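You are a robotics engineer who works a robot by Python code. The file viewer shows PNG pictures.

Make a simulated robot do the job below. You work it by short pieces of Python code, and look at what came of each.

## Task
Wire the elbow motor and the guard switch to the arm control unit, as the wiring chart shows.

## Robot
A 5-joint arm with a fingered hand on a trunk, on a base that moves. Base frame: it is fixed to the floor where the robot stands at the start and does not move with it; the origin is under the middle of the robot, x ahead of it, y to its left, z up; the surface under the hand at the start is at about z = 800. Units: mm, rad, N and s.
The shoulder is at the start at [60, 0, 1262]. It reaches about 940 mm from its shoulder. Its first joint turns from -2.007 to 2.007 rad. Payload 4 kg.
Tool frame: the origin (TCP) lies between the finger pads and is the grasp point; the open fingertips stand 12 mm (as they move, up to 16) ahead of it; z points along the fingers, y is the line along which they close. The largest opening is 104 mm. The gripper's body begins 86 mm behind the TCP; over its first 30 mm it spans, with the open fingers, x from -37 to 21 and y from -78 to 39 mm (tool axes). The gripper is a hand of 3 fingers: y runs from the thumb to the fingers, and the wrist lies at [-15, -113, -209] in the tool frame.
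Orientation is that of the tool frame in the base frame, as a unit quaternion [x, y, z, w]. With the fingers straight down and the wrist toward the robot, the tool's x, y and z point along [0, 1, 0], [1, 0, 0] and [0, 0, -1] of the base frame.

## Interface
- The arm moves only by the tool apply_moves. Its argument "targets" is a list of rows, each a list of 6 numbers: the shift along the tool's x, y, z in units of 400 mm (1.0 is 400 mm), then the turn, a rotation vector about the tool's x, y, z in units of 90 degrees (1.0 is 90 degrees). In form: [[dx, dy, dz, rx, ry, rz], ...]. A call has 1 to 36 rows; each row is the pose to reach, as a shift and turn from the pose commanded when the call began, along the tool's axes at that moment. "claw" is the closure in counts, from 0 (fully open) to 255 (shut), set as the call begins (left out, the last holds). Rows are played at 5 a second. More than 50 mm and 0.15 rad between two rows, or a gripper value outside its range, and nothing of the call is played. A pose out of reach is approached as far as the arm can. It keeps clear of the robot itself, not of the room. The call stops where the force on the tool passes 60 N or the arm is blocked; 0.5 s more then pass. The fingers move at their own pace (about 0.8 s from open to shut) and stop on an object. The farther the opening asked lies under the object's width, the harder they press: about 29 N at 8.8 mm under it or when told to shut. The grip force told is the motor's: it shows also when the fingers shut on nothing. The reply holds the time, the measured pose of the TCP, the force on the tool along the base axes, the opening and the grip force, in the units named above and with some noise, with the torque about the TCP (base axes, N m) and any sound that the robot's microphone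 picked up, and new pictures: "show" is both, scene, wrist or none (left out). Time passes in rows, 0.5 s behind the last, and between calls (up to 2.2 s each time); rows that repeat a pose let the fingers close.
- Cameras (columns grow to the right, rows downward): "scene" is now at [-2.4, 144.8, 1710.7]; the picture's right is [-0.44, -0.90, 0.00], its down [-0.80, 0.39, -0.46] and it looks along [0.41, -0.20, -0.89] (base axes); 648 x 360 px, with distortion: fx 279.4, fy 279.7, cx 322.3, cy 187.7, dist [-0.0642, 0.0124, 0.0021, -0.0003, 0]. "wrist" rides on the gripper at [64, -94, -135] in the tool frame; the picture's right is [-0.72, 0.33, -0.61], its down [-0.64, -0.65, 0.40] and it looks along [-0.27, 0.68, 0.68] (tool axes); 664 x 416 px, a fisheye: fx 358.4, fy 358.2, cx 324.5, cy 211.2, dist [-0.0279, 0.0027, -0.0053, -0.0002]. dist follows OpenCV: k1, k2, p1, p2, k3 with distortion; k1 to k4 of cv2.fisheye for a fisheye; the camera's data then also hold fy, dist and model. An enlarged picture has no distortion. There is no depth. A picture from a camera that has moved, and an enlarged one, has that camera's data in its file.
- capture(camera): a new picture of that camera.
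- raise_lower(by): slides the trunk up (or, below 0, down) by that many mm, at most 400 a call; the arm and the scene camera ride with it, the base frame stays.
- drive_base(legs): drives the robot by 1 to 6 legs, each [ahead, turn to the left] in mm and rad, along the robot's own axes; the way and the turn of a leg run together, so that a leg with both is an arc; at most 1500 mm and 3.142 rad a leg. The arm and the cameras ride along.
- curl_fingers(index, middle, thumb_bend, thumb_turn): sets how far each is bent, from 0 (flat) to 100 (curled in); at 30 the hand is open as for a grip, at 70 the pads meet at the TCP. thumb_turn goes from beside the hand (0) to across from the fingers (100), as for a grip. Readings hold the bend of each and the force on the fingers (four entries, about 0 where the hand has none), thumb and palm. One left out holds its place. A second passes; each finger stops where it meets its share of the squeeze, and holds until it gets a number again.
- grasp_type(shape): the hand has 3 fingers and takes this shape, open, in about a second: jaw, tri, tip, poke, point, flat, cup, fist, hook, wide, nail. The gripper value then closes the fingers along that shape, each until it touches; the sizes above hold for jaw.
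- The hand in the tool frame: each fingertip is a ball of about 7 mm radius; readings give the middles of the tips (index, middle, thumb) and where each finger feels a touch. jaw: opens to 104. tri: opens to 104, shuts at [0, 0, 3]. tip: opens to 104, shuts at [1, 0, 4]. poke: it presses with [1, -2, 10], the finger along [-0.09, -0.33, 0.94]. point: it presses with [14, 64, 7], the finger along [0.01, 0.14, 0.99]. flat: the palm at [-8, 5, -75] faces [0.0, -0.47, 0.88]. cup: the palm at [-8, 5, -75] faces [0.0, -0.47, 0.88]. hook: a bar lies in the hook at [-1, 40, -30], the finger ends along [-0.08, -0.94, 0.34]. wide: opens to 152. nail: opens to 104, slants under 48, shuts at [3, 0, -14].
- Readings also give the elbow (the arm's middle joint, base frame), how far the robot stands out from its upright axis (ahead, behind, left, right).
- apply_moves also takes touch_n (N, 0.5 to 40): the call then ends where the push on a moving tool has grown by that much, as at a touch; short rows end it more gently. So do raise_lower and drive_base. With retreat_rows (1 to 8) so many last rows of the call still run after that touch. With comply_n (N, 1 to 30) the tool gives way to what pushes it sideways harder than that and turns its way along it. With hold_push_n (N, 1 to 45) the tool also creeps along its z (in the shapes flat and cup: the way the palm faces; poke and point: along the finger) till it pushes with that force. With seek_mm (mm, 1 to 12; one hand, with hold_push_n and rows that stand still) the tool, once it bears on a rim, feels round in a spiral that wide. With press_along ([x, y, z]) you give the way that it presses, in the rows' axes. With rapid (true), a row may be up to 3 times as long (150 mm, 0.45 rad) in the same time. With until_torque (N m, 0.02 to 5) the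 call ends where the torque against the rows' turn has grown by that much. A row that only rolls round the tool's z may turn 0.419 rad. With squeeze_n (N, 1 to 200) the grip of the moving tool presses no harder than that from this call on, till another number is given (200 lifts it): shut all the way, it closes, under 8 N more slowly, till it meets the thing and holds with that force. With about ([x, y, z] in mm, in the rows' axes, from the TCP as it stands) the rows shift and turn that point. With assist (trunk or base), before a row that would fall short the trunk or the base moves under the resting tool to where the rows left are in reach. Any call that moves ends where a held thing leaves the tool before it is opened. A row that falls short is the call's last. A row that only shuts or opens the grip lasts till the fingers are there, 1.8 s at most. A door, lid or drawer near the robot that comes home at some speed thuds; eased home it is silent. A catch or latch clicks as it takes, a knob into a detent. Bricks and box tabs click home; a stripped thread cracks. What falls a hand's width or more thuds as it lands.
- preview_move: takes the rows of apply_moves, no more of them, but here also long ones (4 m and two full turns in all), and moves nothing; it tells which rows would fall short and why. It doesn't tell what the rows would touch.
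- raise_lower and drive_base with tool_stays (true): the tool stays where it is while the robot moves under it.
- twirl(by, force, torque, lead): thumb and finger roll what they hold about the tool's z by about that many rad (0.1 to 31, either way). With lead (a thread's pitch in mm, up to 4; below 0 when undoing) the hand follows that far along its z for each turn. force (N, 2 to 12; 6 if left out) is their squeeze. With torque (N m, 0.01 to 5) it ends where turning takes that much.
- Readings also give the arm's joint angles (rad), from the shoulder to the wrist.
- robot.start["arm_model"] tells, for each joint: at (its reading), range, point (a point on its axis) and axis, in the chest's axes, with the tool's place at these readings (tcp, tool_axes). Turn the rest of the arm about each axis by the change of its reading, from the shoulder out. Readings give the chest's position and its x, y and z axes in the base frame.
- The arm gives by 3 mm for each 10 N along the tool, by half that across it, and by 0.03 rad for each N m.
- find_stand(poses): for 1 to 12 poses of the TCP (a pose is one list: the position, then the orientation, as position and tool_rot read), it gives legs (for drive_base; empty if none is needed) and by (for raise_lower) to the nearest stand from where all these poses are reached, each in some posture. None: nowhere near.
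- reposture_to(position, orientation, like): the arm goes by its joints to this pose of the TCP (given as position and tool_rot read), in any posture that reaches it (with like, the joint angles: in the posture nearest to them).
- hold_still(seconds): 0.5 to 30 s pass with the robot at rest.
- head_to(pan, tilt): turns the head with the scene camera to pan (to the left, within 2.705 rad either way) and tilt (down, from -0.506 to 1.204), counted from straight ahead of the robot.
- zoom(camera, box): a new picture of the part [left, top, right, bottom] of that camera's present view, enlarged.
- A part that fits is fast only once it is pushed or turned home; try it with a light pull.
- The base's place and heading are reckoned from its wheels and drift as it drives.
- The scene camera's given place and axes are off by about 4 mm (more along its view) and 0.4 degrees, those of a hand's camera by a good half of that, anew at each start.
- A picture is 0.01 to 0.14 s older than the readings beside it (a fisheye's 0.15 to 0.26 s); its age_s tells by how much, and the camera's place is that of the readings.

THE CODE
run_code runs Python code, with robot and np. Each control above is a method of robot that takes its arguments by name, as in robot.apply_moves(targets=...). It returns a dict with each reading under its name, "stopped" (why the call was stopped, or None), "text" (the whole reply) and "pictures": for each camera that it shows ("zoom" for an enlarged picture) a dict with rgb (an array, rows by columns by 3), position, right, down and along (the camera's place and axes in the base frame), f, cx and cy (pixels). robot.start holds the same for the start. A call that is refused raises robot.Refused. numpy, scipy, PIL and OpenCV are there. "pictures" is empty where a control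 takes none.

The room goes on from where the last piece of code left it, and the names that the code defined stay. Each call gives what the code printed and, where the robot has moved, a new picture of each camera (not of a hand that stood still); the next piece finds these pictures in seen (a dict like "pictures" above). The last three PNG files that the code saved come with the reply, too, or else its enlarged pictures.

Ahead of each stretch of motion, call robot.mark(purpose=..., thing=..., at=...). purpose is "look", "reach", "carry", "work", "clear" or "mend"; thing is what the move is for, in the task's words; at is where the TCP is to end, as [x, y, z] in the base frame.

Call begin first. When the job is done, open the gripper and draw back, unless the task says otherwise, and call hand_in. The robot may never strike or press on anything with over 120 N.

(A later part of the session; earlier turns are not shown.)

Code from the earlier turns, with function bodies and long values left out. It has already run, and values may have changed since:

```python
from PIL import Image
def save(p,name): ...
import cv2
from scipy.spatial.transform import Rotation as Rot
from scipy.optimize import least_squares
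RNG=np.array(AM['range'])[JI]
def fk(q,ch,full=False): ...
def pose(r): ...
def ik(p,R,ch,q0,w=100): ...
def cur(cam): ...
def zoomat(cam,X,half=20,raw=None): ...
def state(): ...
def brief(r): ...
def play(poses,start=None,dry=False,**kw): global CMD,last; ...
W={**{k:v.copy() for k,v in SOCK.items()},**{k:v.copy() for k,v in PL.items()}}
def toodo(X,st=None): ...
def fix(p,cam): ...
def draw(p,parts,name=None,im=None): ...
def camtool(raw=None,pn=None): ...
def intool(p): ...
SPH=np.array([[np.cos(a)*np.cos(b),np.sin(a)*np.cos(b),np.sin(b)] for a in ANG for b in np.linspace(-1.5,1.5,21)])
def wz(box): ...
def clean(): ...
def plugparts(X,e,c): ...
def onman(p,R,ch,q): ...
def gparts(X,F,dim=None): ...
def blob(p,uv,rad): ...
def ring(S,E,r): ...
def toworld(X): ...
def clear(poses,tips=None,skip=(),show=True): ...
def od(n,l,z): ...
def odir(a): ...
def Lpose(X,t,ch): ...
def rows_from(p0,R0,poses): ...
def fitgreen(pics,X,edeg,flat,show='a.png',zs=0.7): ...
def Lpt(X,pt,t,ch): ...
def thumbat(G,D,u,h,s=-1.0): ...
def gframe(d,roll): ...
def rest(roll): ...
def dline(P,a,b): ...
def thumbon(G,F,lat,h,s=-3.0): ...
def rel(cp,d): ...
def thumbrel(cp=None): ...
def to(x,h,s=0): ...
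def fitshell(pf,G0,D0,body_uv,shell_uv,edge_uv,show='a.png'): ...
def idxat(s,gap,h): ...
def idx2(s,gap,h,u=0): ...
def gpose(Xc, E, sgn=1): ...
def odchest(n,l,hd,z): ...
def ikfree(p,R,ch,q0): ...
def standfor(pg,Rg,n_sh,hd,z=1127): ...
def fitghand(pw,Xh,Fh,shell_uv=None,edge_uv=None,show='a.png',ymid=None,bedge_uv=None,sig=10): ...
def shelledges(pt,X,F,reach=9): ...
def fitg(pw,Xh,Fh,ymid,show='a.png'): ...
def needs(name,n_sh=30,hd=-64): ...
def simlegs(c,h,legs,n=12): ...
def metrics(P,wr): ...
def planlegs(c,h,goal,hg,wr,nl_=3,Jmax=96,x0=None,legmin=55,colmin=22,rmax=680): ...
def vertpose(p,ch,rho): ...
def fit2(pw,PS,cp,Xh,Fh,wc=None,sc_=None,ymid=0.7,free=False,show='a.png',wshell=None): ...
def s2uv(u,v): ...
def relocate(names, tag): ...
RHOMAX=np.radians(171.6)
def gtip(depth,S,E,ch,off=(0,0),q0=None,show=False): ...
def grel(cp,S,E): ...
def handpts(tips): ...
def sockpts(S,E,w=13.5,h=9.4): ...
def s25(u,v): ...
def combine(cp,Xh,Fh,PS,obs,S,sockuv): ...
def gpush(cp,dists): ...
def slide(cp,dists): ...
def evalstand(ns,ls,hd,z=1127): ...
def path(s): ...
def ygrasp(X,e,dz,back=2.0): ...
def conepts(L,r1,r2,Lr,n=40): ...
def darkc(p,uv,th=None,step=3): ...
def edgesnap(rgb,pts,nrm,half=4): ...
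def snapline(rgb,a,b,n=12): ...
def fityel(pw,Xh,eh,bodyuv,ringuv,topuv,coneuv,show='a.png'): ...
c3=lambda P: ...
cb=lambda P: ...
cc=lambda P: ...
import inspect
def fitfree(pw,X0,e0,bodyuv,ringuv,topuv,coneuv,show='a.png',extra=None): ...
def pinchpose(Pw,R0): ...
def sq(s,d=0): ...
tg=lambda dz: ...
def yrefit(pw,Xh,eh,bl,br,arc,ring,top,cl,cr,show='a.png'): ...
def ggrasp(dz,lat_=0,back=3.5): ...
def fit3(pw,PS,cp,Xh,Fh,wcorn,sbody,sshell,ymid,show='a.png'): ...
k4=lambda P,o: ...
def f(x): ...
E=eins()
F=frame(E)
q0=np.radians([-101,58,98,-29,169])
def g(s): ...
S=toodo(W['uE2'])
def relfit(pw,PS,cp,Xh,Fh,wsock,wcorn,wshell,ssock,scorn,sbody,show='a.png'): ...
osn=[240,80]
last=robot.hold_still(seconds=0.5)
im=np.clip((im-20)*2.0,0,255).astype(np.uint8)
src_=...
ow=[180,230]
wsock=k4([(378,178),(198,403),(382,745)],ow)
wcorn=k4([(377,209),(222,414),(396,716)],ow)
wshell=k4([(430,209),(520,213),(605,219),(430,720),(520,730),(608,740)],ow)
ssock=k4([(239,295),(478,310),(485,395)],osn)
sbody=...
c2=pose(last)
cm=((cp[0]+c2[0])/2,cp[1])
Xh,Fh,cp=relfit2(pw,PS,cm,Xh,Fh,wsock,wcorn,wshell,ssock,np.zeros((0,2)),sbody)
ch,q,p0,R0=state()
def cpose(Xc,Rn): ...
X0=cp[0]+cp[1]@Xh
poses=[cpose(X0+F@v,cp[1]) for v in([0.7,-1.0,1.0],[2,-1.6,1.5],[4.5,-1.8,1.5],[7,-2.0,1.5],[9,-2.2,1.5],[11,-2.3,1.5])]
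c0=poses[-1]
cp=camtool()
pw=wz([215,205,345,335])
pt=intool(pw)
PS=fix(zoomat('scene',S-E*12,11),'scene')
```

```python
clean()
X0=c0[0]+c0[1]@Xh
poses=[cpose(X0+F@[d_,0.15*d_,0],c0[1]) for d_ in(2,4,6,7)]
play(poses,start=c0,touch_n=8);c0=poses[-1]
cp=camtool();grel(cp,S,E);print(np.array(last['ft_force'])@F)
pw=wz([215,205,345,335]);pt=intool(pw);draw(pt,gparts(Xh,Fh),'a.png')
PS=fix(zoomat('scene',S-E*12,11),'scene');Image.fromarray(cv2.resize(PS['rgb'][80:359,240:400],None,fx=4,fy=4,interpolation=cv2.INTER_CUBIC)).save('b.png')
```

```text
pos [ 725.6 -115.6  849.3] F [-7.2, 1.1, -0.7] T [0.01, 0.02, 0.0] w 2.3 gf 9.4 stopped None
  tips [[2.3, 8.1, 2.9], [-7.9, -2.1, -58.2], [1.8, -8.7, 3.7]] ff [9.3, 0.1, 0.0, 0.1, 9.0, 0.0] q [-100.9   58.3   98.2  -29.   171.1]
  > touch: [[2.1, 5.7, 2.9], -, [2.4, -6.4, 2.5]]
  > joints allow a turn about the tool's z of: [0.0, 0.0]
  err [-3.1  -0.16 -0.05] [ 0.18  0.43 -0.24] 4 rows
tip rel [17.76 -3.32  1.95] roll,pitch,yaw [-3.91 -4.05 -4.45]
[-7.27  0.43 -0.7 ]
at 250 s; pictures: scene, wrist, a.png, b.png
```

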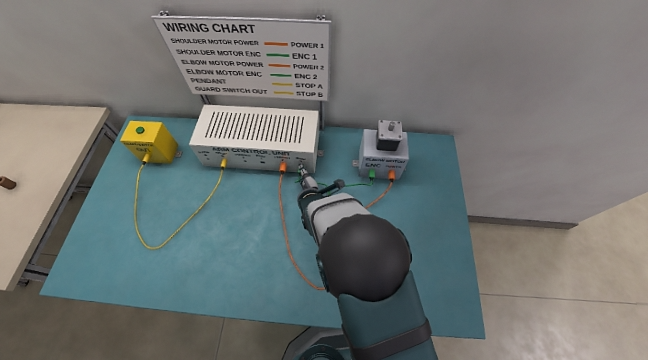

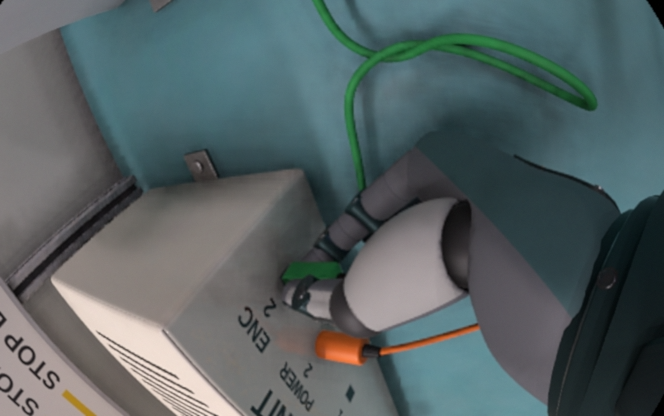

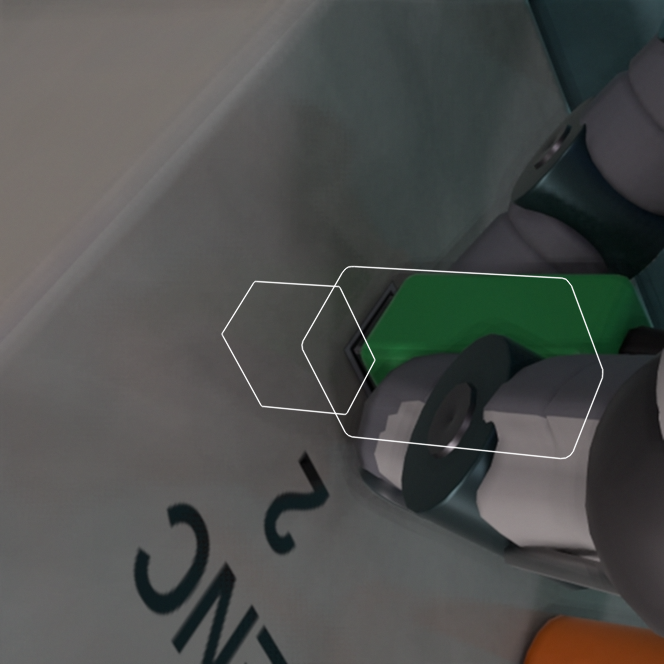

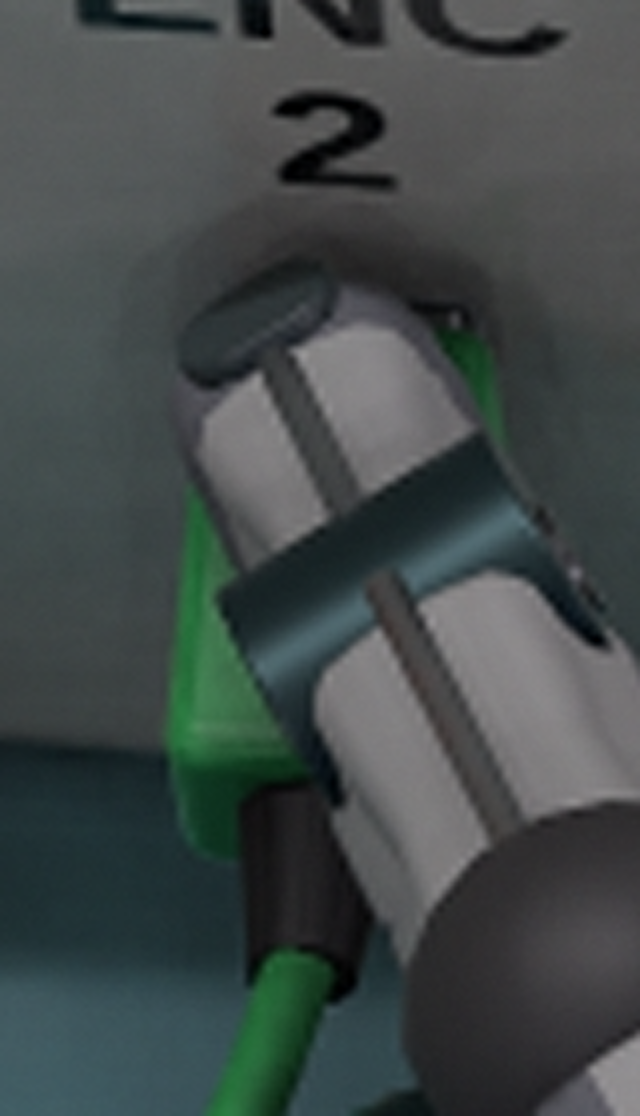

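```python
clean();ch,q,p0,R0=state()
PT_=np.array([1.0,-0.4,3.5])
va=(cp[0]+cp[1]@PT_-S)@F;vb=(p0+R0@PT_-S)@F;vc=(c0[0]+c0[1]@PT_-S)@F;print(va,vb,vc)
want=np.array([-2.5-13.5-5.5,0,0]);cur_=(va+vb)/2
d=np.array([want[0]-(cur_[0]+3.5),-0.7*cur_[1],-0.7*cur_[2]]);print(d)
X0=c0[0]+c0[1]@Xh
poses=[cpose(X0+F@v,c0[1]) for v in([-3,0,0],[-3.5,0,0],d*0.6,d)];clear(poses,tips=[[0,16,4],[-8,-3,-50],[0,-17,3]])
robot.mark(purpose='mend',thing='green lead plug in ENC 2',at=[float(v) for v in poses[-1][0]])
play(poses,start=c0,claw=208);c0=poses[-1]
last=robot.hold_still(seconds=0.5);brief(last)
cp=camtool();c2=pose(last);print((np.array(last['fingertips'])@cp[1].T+cp[0]-S)@F,(np.array(last['fingertips'])@c2[1].T+c2[0]-S)@F)
pw=wz([215,205,345,335]);save(pw,'a.png')
PS=fix(zoomat('scene',S-E*12,11),'scene');tipw=np.array(last['fingertips'])[2]@cp[1].T+cp[0]
im=draw(PS,[sockpts(S,E,13,8.9),SPH*7+tipw] if SPH.shape[-1]==3 else []);Image.fromarray(cv2.resize(im[80:359,240:400],None,fx=4,fy=4,interpolation=cv2.INTER_CUBIC)).save('b.png')
```

```text
[-10.46  -0.71   0.72] [-10.09   0.45   0.21] [-7.02  0.91  0.28]
[-14.73   0.09  -0.32]
{'unit': (-1.6, 0, 0), 'table': (5.9, 3, 3), 'oU': (34.7, 3, 1)}
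pos [ 712.3 -114.   849.6] F [-0.1, -0.9, 0.7] T [0.0, -0.01, 0.0] w 21.1 gf 0.0 stopped None
  tips [[0.4, 17.4, 4.1], [-8.8, -3.0, -44.1], [0.2, -17.8, 2.5]] ff [0.0, 0.0, 0.0, 0.0, 0.1, 0.0] q [-101.4   57.3  100.7  -30.7  171.4]
  > joints allow a turn about the tool's z of: [0.0, 0.0]
  err [-1.74  0.01  0.57] [ 0.36  0.36 -0.13] 4 rows
pos [ 712.3 -114.   849.3] F [0.1, 0.4, 1.1] T [-0.02, 0.02, 0.0] w 20.5 gf 0.0 stopped None
  tips [[0.4, 17.4, 4.1], [-8.2, -3.6, -44.7], [0.2, -17.8, 2.5]] ff [0.1, 0.1, 0.0, 0.0, 0.0, 0.1] q [-101.4   57.3  100.7  -30.7  171.4]
  > mean force: [-0.05, 0.23, 0.16]
[[-21.94  -0.39 -17.18]
 [-69.94 -13.57   3.27]
 [-25.02   2.94  17.76]] [[-22.43  -0.37 -17.54]
 [-70.43 -13.56   2.91]
 [-25.53   3.01  17.4 ]]
at 251 s; pictures: scene, wrist, a.png, b.png
```

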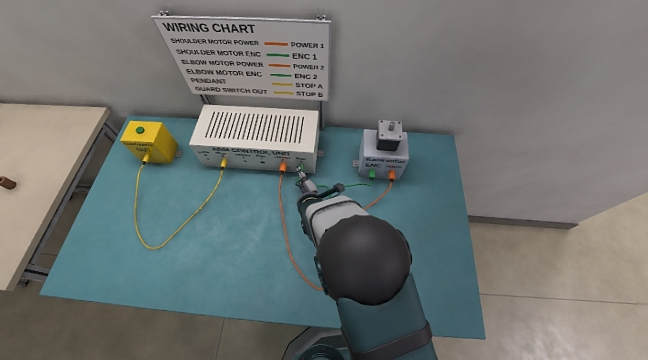

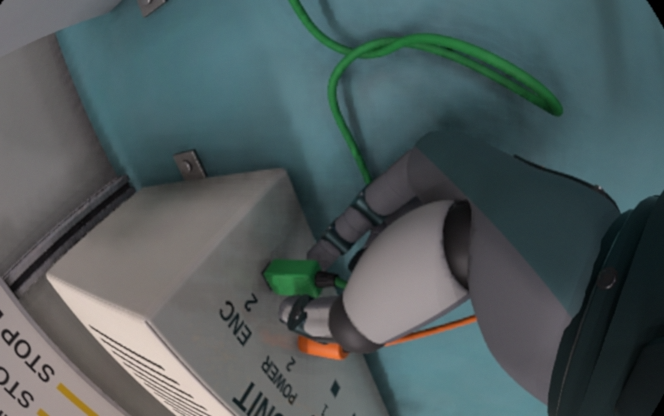

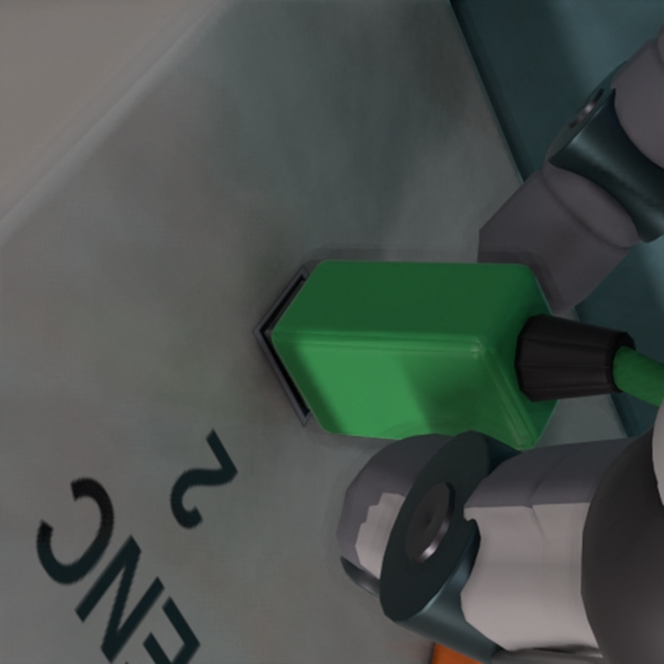

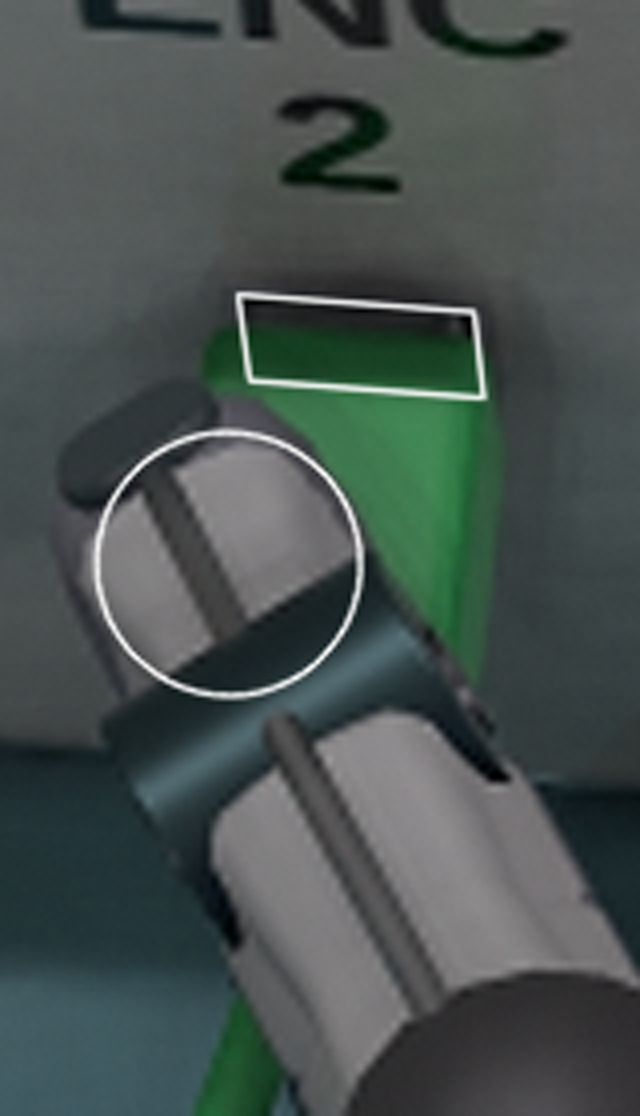

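```python
clean()
X0=c0[0]+c0[1]@Xh;poses=[cpose(X0+F@[1.5,-1.6,0],c0[1])];play(poses,start=c0);c0=poses[-1]
last=robot.apply_moves(targets=[[0]*6]*4,claw=255);brief(last)
X0=c0[0]+c0[1]@Xh;poses=[cpose(X0+F@[d_,0,0],c0[1]) for d_ in(2.5,5,7.5,10,12)]
robot.mark(purpose='work',thing='green lead plug into ENC 2',at=[float(v) for v in cpose(X0+E*2.5,c0[1])[0]])
play(poses,start=c0,touch_n=22);c0=poses[-1];print(np.array(last['ft_force'])@F)
cp=camtool();print((np.array(last['fingertips'])@cp[1].T+cp[0]-S)@F)
pw=wz([215,205,345,335]);save(pw,'a.png')
PS=fix(zoomat('scene',S-E*12,11),'scene');Image.fromarray(cv2.resize(PS['rgb'][80:359,240:400],None,fx=4,fy=4,interpolation=cv2.INTER_CUBIC)).save('b.png')
```

```text
pos [ 713.5 -114.3  849.1] F [0.1, 0.2, -0.1] T [-0.03, 0.03, 0.0] w 20.3 gf 0.0 stopped None
  tips [[0.3, 15.9, 3.4], [-9.0, -4.1, -47.9], [0.2, -17.8, 2.5]] ff [0.0, 0.1, 0.0, 0.0, 0.0, 0.1] q [-101.2   57.4  100.6  -30.6  171.3]
  > joints allow a turn about the tool's z of: [0.0, 0.0]
  err [-1.89  1.43  0.07] [ 0.26  0.4  -0.09] 1 rows
pos [ 713.3 -114.3  849. ] F [-1.5, -0.8, 0.1] T [0.01, 0.05, -0.01] w 3.6 gf 29.1 stopped None
  tips [[0.7, 10.1, 3.8], [-8.6, -4.2, -57.0], [1.1, -10.3, 2.8]] ff [29.0, 0.0, 0.0, 0.0, 28.4, 0.0] q [-101.2   57.4  100.6  -30.5  171.4]
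  > mean force: [-0.22, -0.1, -0.09]
  > touch: [[1.4, 5.7, 4.0], -, [0.2, -6.4, 3.7]]
  > joints allow a turn about the tool's z of: [0.0, 0.0]
pos [ 716.6 -115.6  849.5] F [-17.7, 1.1, -0.5] T [0.04, 0.05, -0.02] w 3.7 gf 28.8 stopped None
  tips [[0.7, 10.1, 3.8], [-9.5, -2.6, -58.0], [-0.9, -11.3, 2.3]] ff [31.0, 0.0, 0.1, 0.0, 31.4, 0.1] q [-101.    57.8   99.5  -29.4  171.2]
  > touch: [[0.8, 5.6, 3.7], -, [-1.3, -7.1, 3.0]]
  > joints allow a turn about the tool's z of: [0.0, 0.0]
  > heard: snap
  err [-10.74   1.22   0.48] [ 0.21  0.68 -0.  ] 5 rows
[-17.73  -0.55  -0.5 ]
[[-16.23  -1.34  -9.1 ]
 [-76.09 -19.93   3.36]
 [-19.19   1.84  11.97]]
at 255 s; pictures: scene, wrist, a.png, b.png
```

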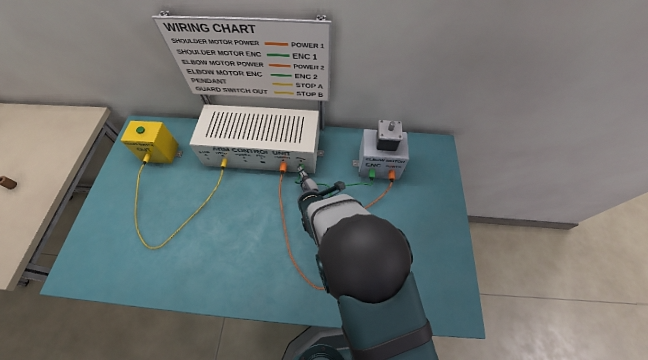

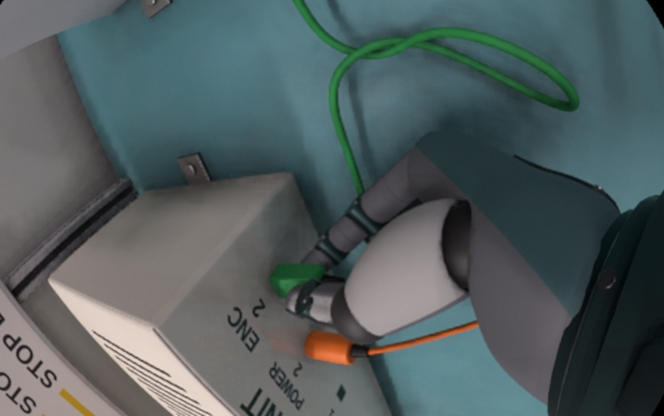

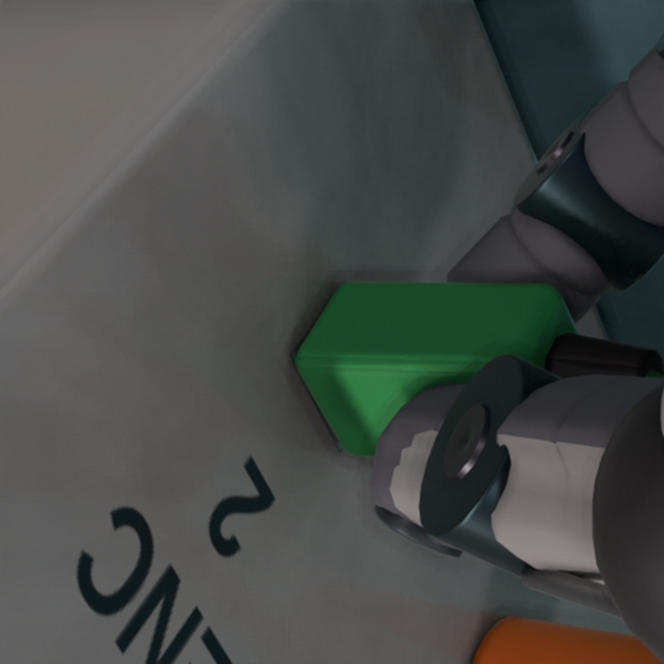

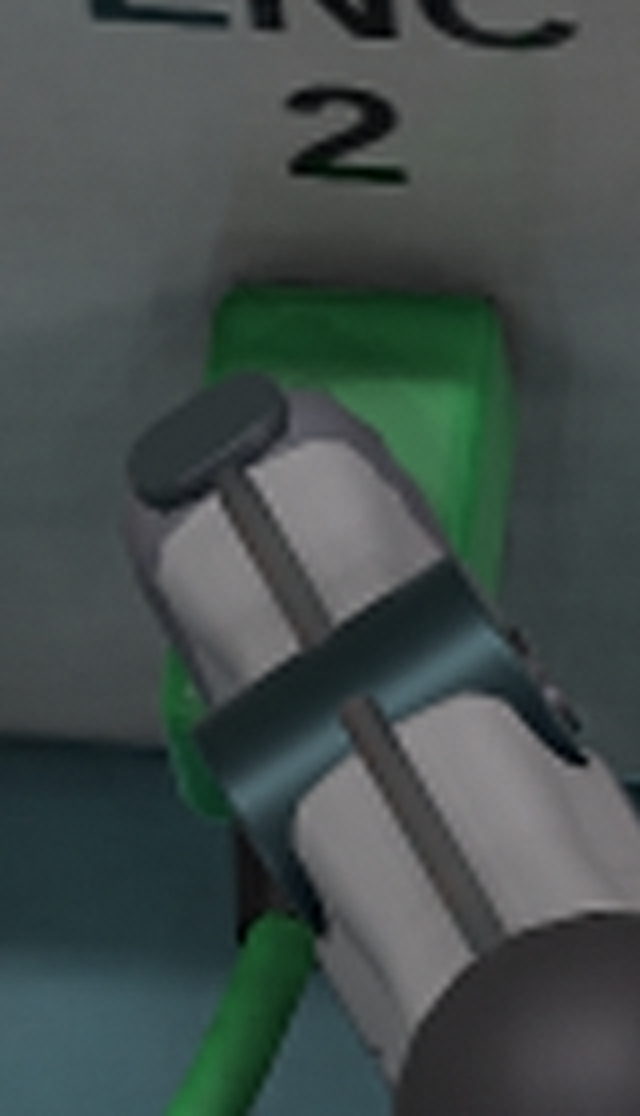

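```python
clean()
X0=c0[0]+c0[1]@Xh;poses=[cpose(X0-E*d_,c0[1]) for d_ in(4,8,12,12,12)]
play(poses,start=c0);c0=poses[-1];print(np.array(last['ft_force'])@F)
pw=wz([215,205,345,335]);save(pw,'a.png')
p_=fix(zoomat('scene',od(680,-90,830),32),'scene');Image.fromarray(cv2.resize(p_['rgb'],None,fx=2,fy=2,interpolation=cv2.INTER_CUBIC)).save('b.png')
```

```text
pos [ 715.1 -115.8  849.4] F [3.0, -0.4, 0.0] T [0.01, 0.11, -0.02] w 3.0 gf 29.1 stopped None
  tips [[0.9, 9.3, 5.7], [-9.5, -2.6, -58.0], [0.1, -11.1, 2.7]] ff [29.5, 0.0, 0.0, 0.0, 27.1, 0.0] q [-101.2   57.3  100.4  -30.2  171.4]
  > mean force: [2.92, -0.1, 0.26]
  > touch: [[1.1, 7.2, 5.3], -, [0.3, -5.9, 3.2]]
  > joints allow a turn about the tool's z of: [0.0, 0.0]
  err [-0.29 -0.07  0.37] [ 0.33  0.64 -0.21] 5 rows
[ 3.02 -0.12  0.  ]
at 256 s; pictures: scene, wrist, a.png, b.png
```

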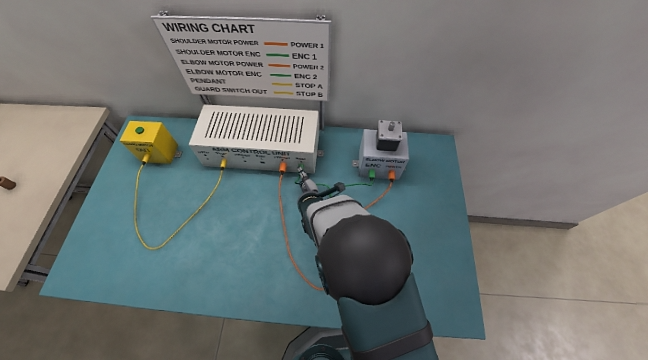

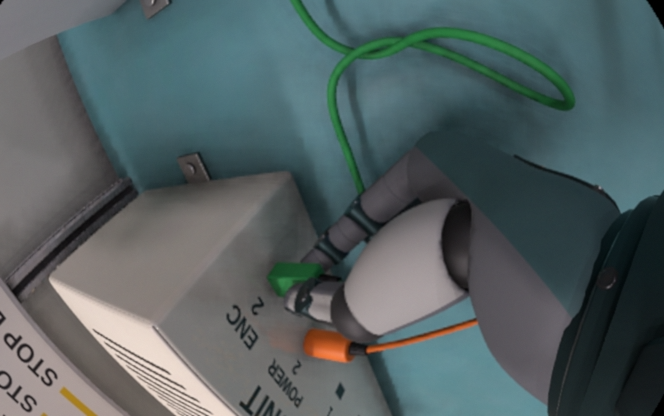

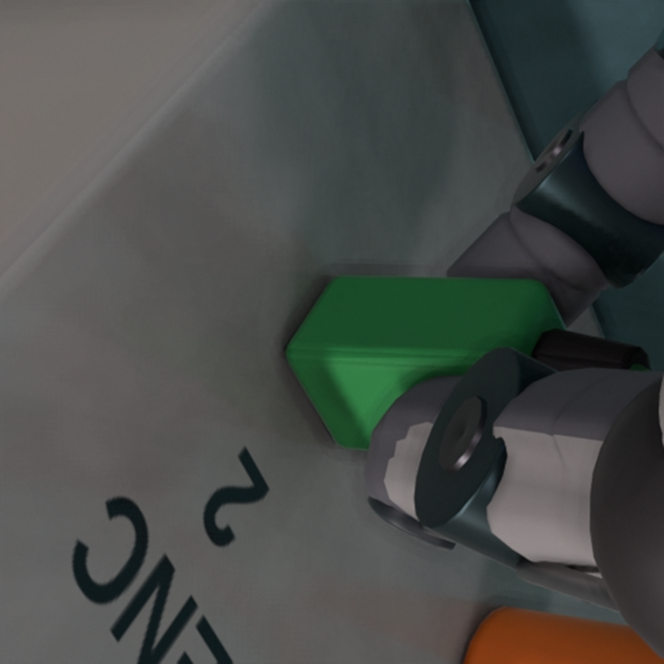

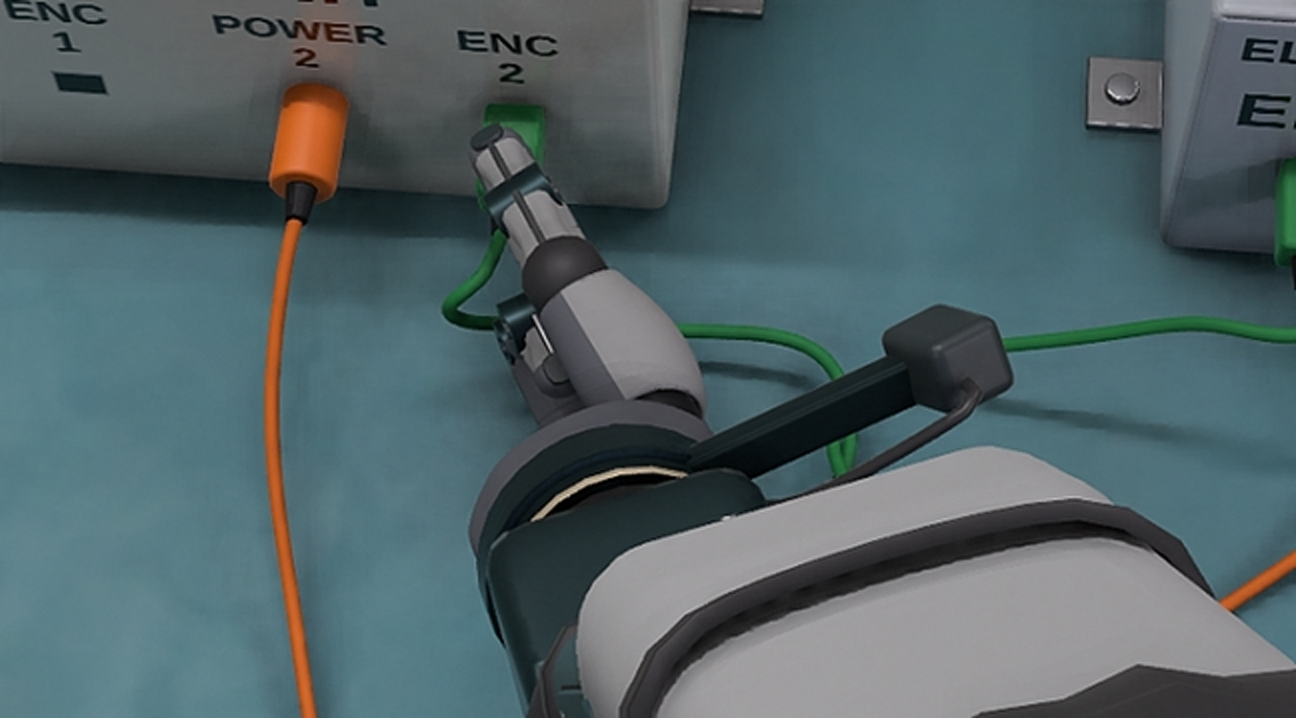

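```python
clean();ch,q,p0,R0=state()
X0=c0[0]+c0[1]@Xh
poses=[cpose(X0+F@np.array(v,float),c0[1]) for v in([1.5,0,0],[1.5,0,0],[-7,-3,0],[-22,-9,2],[-38,-16,7],[-50,-21,17],[-56,-24,30])];clear(poses,tips=[[0,17,4],[-8,-3,-50],[0,-18,3]])
robot.mark(purpose='clear',thing='green lead plug in ENC 2',at=[float(v) for v in poses[-1][0]])
play(poses,start=c0,claw=206);c0=poses[-1]
p_=fix(zoomat('scene',od(680,-90,830),32),'scene');Image.fromarray(cv2.resize(p_['rgb'],None,fx=2,fy=2,interpolation=cv2.INTER_CUBIC)).save('b.png')
```

```text
{'unit': (7.1, 0, 0), 'table': (5.5, 2, 3), 'oU': (36.3, 1, 1)}
pos [ 655.5 -134.4  882.6] F [-0.8, -1.0, 0.7] T [0.02, -0.02, -0.01] w 20.9 gf 0.2 stopped None
  tips [[0.2, 16.8, 3.8], [-7.8, -3.9, -48.1], [0.2, -18.1, 3.6]] ff [0.0, 0.1, 0.0, 0.1, 0.0, 0.0] q [-101.3   48.2  115.7  -36.5  171.3]
  > joints allow a turn about the tool's z of: [0.0, 0.0]
  err [-1.9   0.03  3.57] [ 0.25  0.38 -0.33] 7 rows
at 258 s; pictures: scene, wrist, b.png
```

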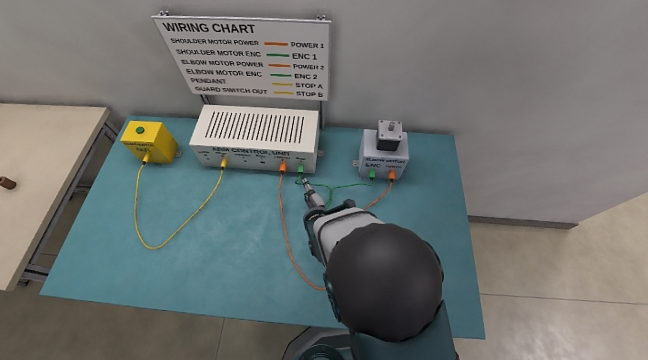

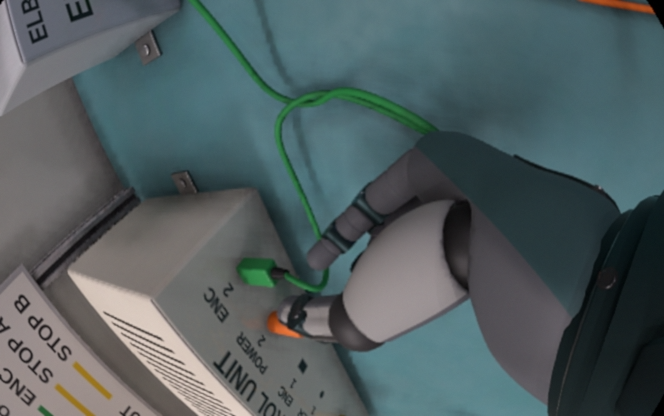

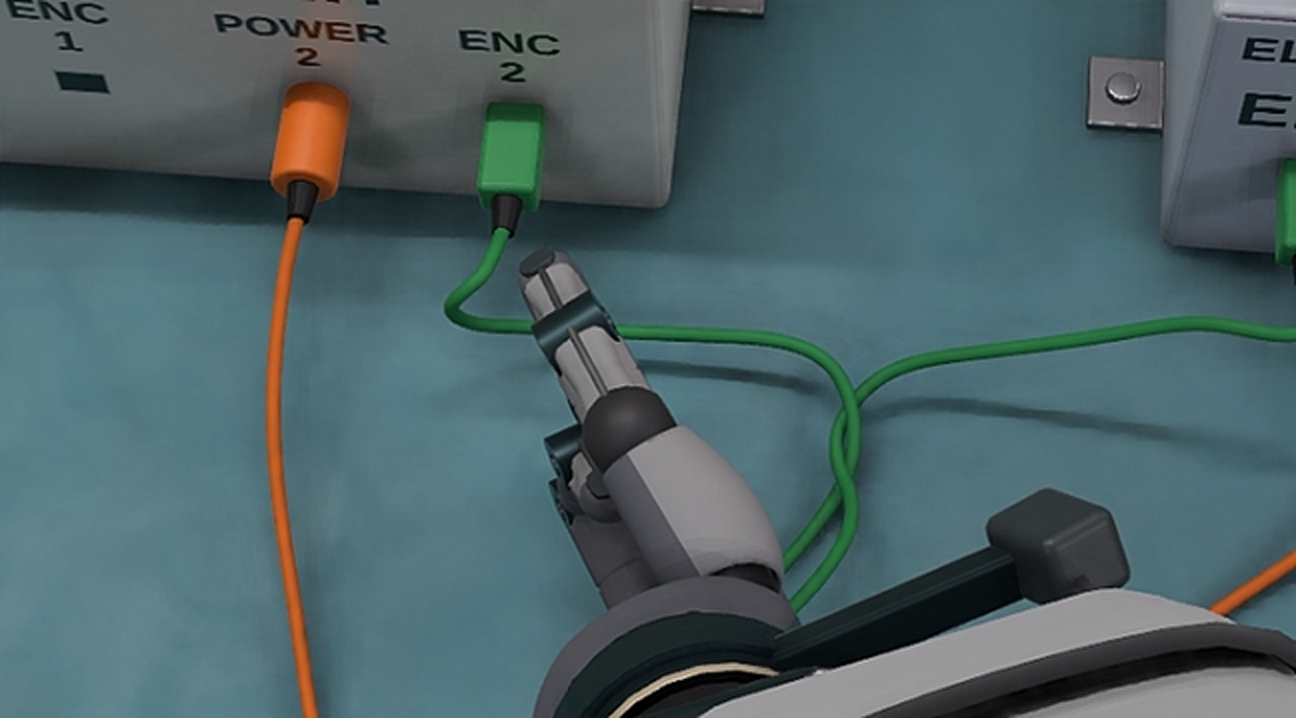

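```python
clean();ch,q,p0,R0=state()
qs=ik(*c0,ch,q)[0]
def g(s):
    p_=c0[0]+F@np.array([-55*s*s,-20*s*s,135*s]);return p_,onman(p_,c0[1],ch,qs)[0]
def g(s):
    p_=c0[0]+F@np.array([-55*s*s,-20*s*s,135*s]);Rn=Rot.from_rotvec(F[:,1]*np.radians(12)*s).as_matrix()@c0[1]
    return cpose(p_+Rn@Xh,Rn)
poses=[g(s_) for s_ in(.2,.45,.7,.9,1)];print(np.degrees(ik(*poses[-1],ch,qs)[0]));clear(poses)
robot.mark(purpose='clear',thing='hand away from the leads',at=[float(v) for v in poses[-1][0]])
play(poses,start=c0,claw=70)
last=robot.hold_still(seconds=1.0)
tiles=[]
for k in('gOUT','uB','uP2','uE2','mENC','mPOW'):
    Sx=toodo(W[k]);p_=fix(zoomat('scene',Sx-E*8+[0,0,5],11),'scene');c_={'g':'y','uB':'y'}.get(k if k=='uB' else k[0],None)
    parts=plugparts(Sx-E*14,E,'y')[:1] if k in('gOUT','uB') else plugparts(Sx-E*14.1,E,'o')[:1] if k in('uP2','mPOW') else gparts(Sx-E*13.5,np.c_[F[:,0],F[:,2],-F[:,1]])[:1]
    im=draw(p_,parts);w_=im.shape[1];tiles.append(cv2.resize(im[:,w_//2-180:w_//2+180],(430,430),interpolation=cv2.INTER_CUBIC))
Image.fromarray(np.vstack([np.hstack(tiles[:3]),np.hstack(tiles[3:])])).save('a.png')
save(robot.zoom(camera='scene',box=[140,5,345,115])['pictures']['zoom'],'b.png')
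Image.fromarray(cv2.resize(cur('scene')['rgb'],None,fx=2,fy=2,interpolation=cv2.INTER_CUBIC)).save('c.png')
```

```text
[-101.54   19.23  126.05   -7.11  171.6 ]
{}
pos [ 599.6 -151.1 1012.7] F [0.2, 0.8, -0.7] T [-0.02, 0.01, -0.03] w 75.8 gf 0.0 stopped None
  tips [[0.0, 44.0, 3.6], [-7.8, -3.9, -48.1], [-0.6, -44.7, 2.5]] ff [0.0, 0.1, 0.0, 0.0, 0.0, 0.1] q [-101.4   19.3  126.2   -7.4  172. ]
  > joints allow a turn about the tool's z of: [0.0, 0.0]
  err [-1.15 -1.93 -1.16] [ 0.32 -0.08 -0.33] 5 rows
at 261 s; pictures: scene, wrist, a.png, b.png, c.png
```

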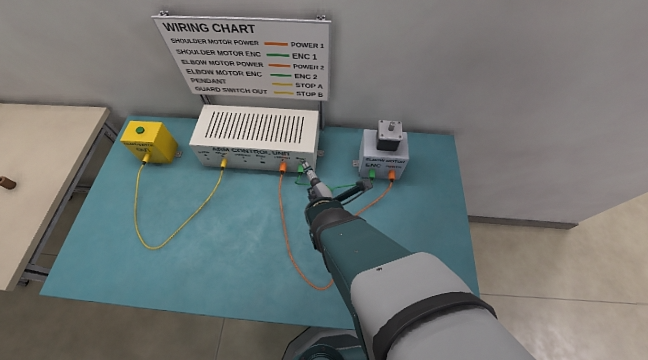

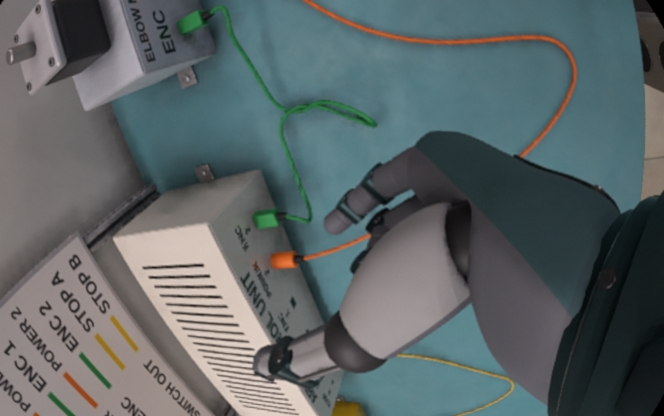

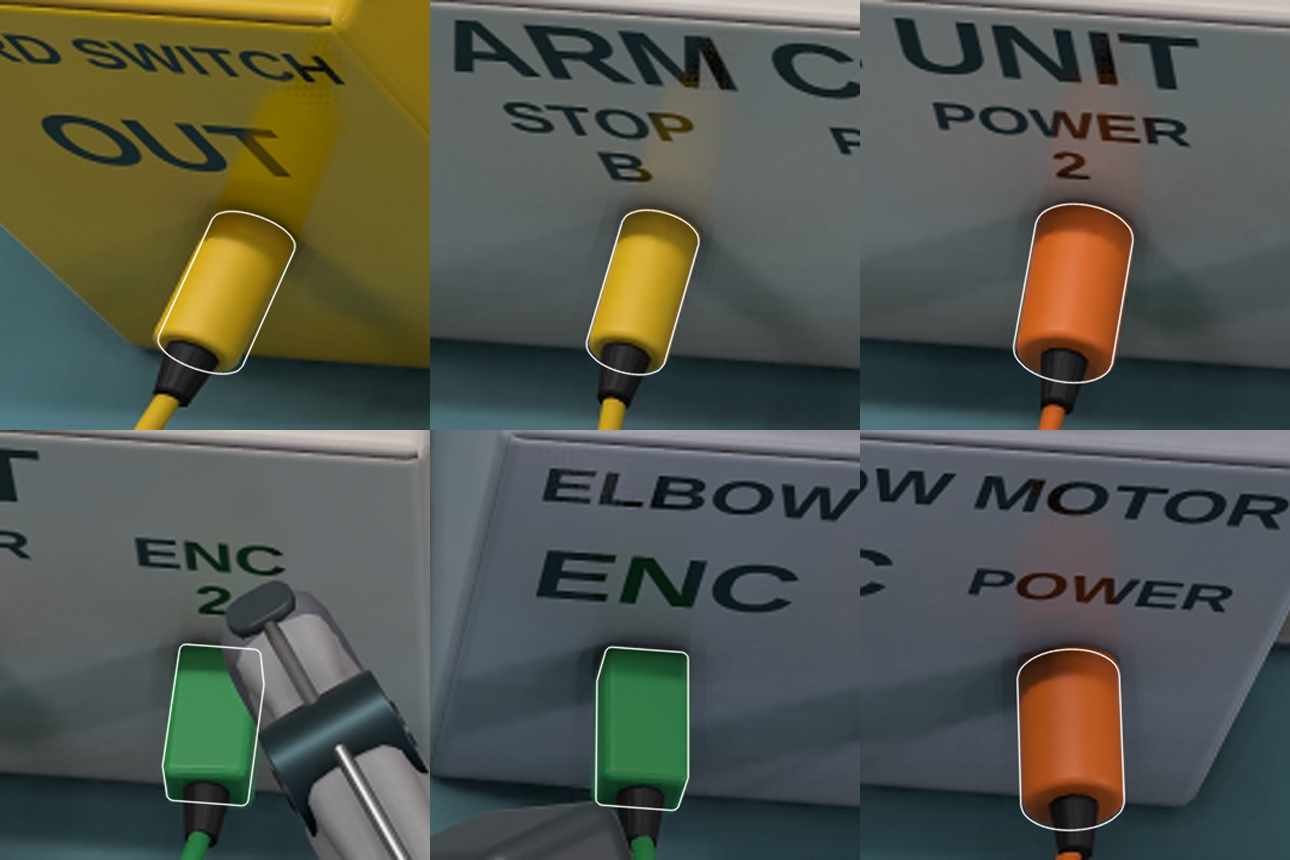

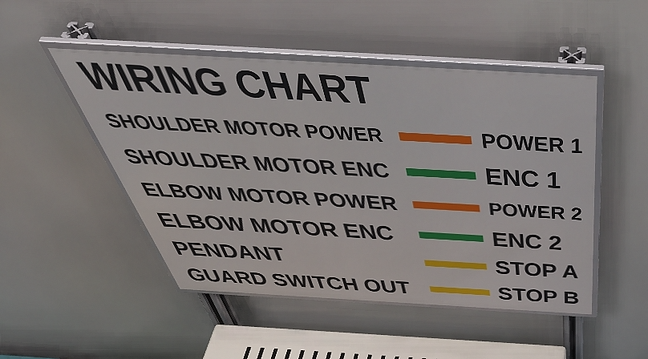

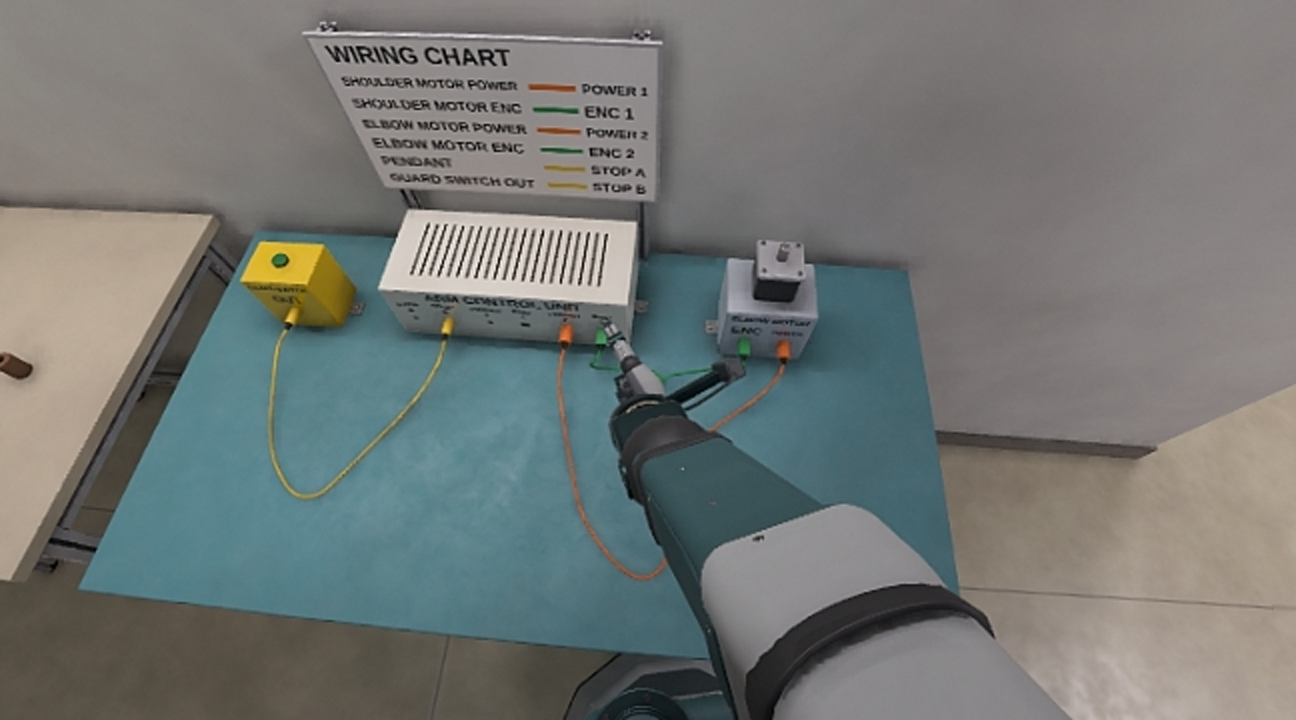

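Request:
hand_in()

```text
Handed in.
```

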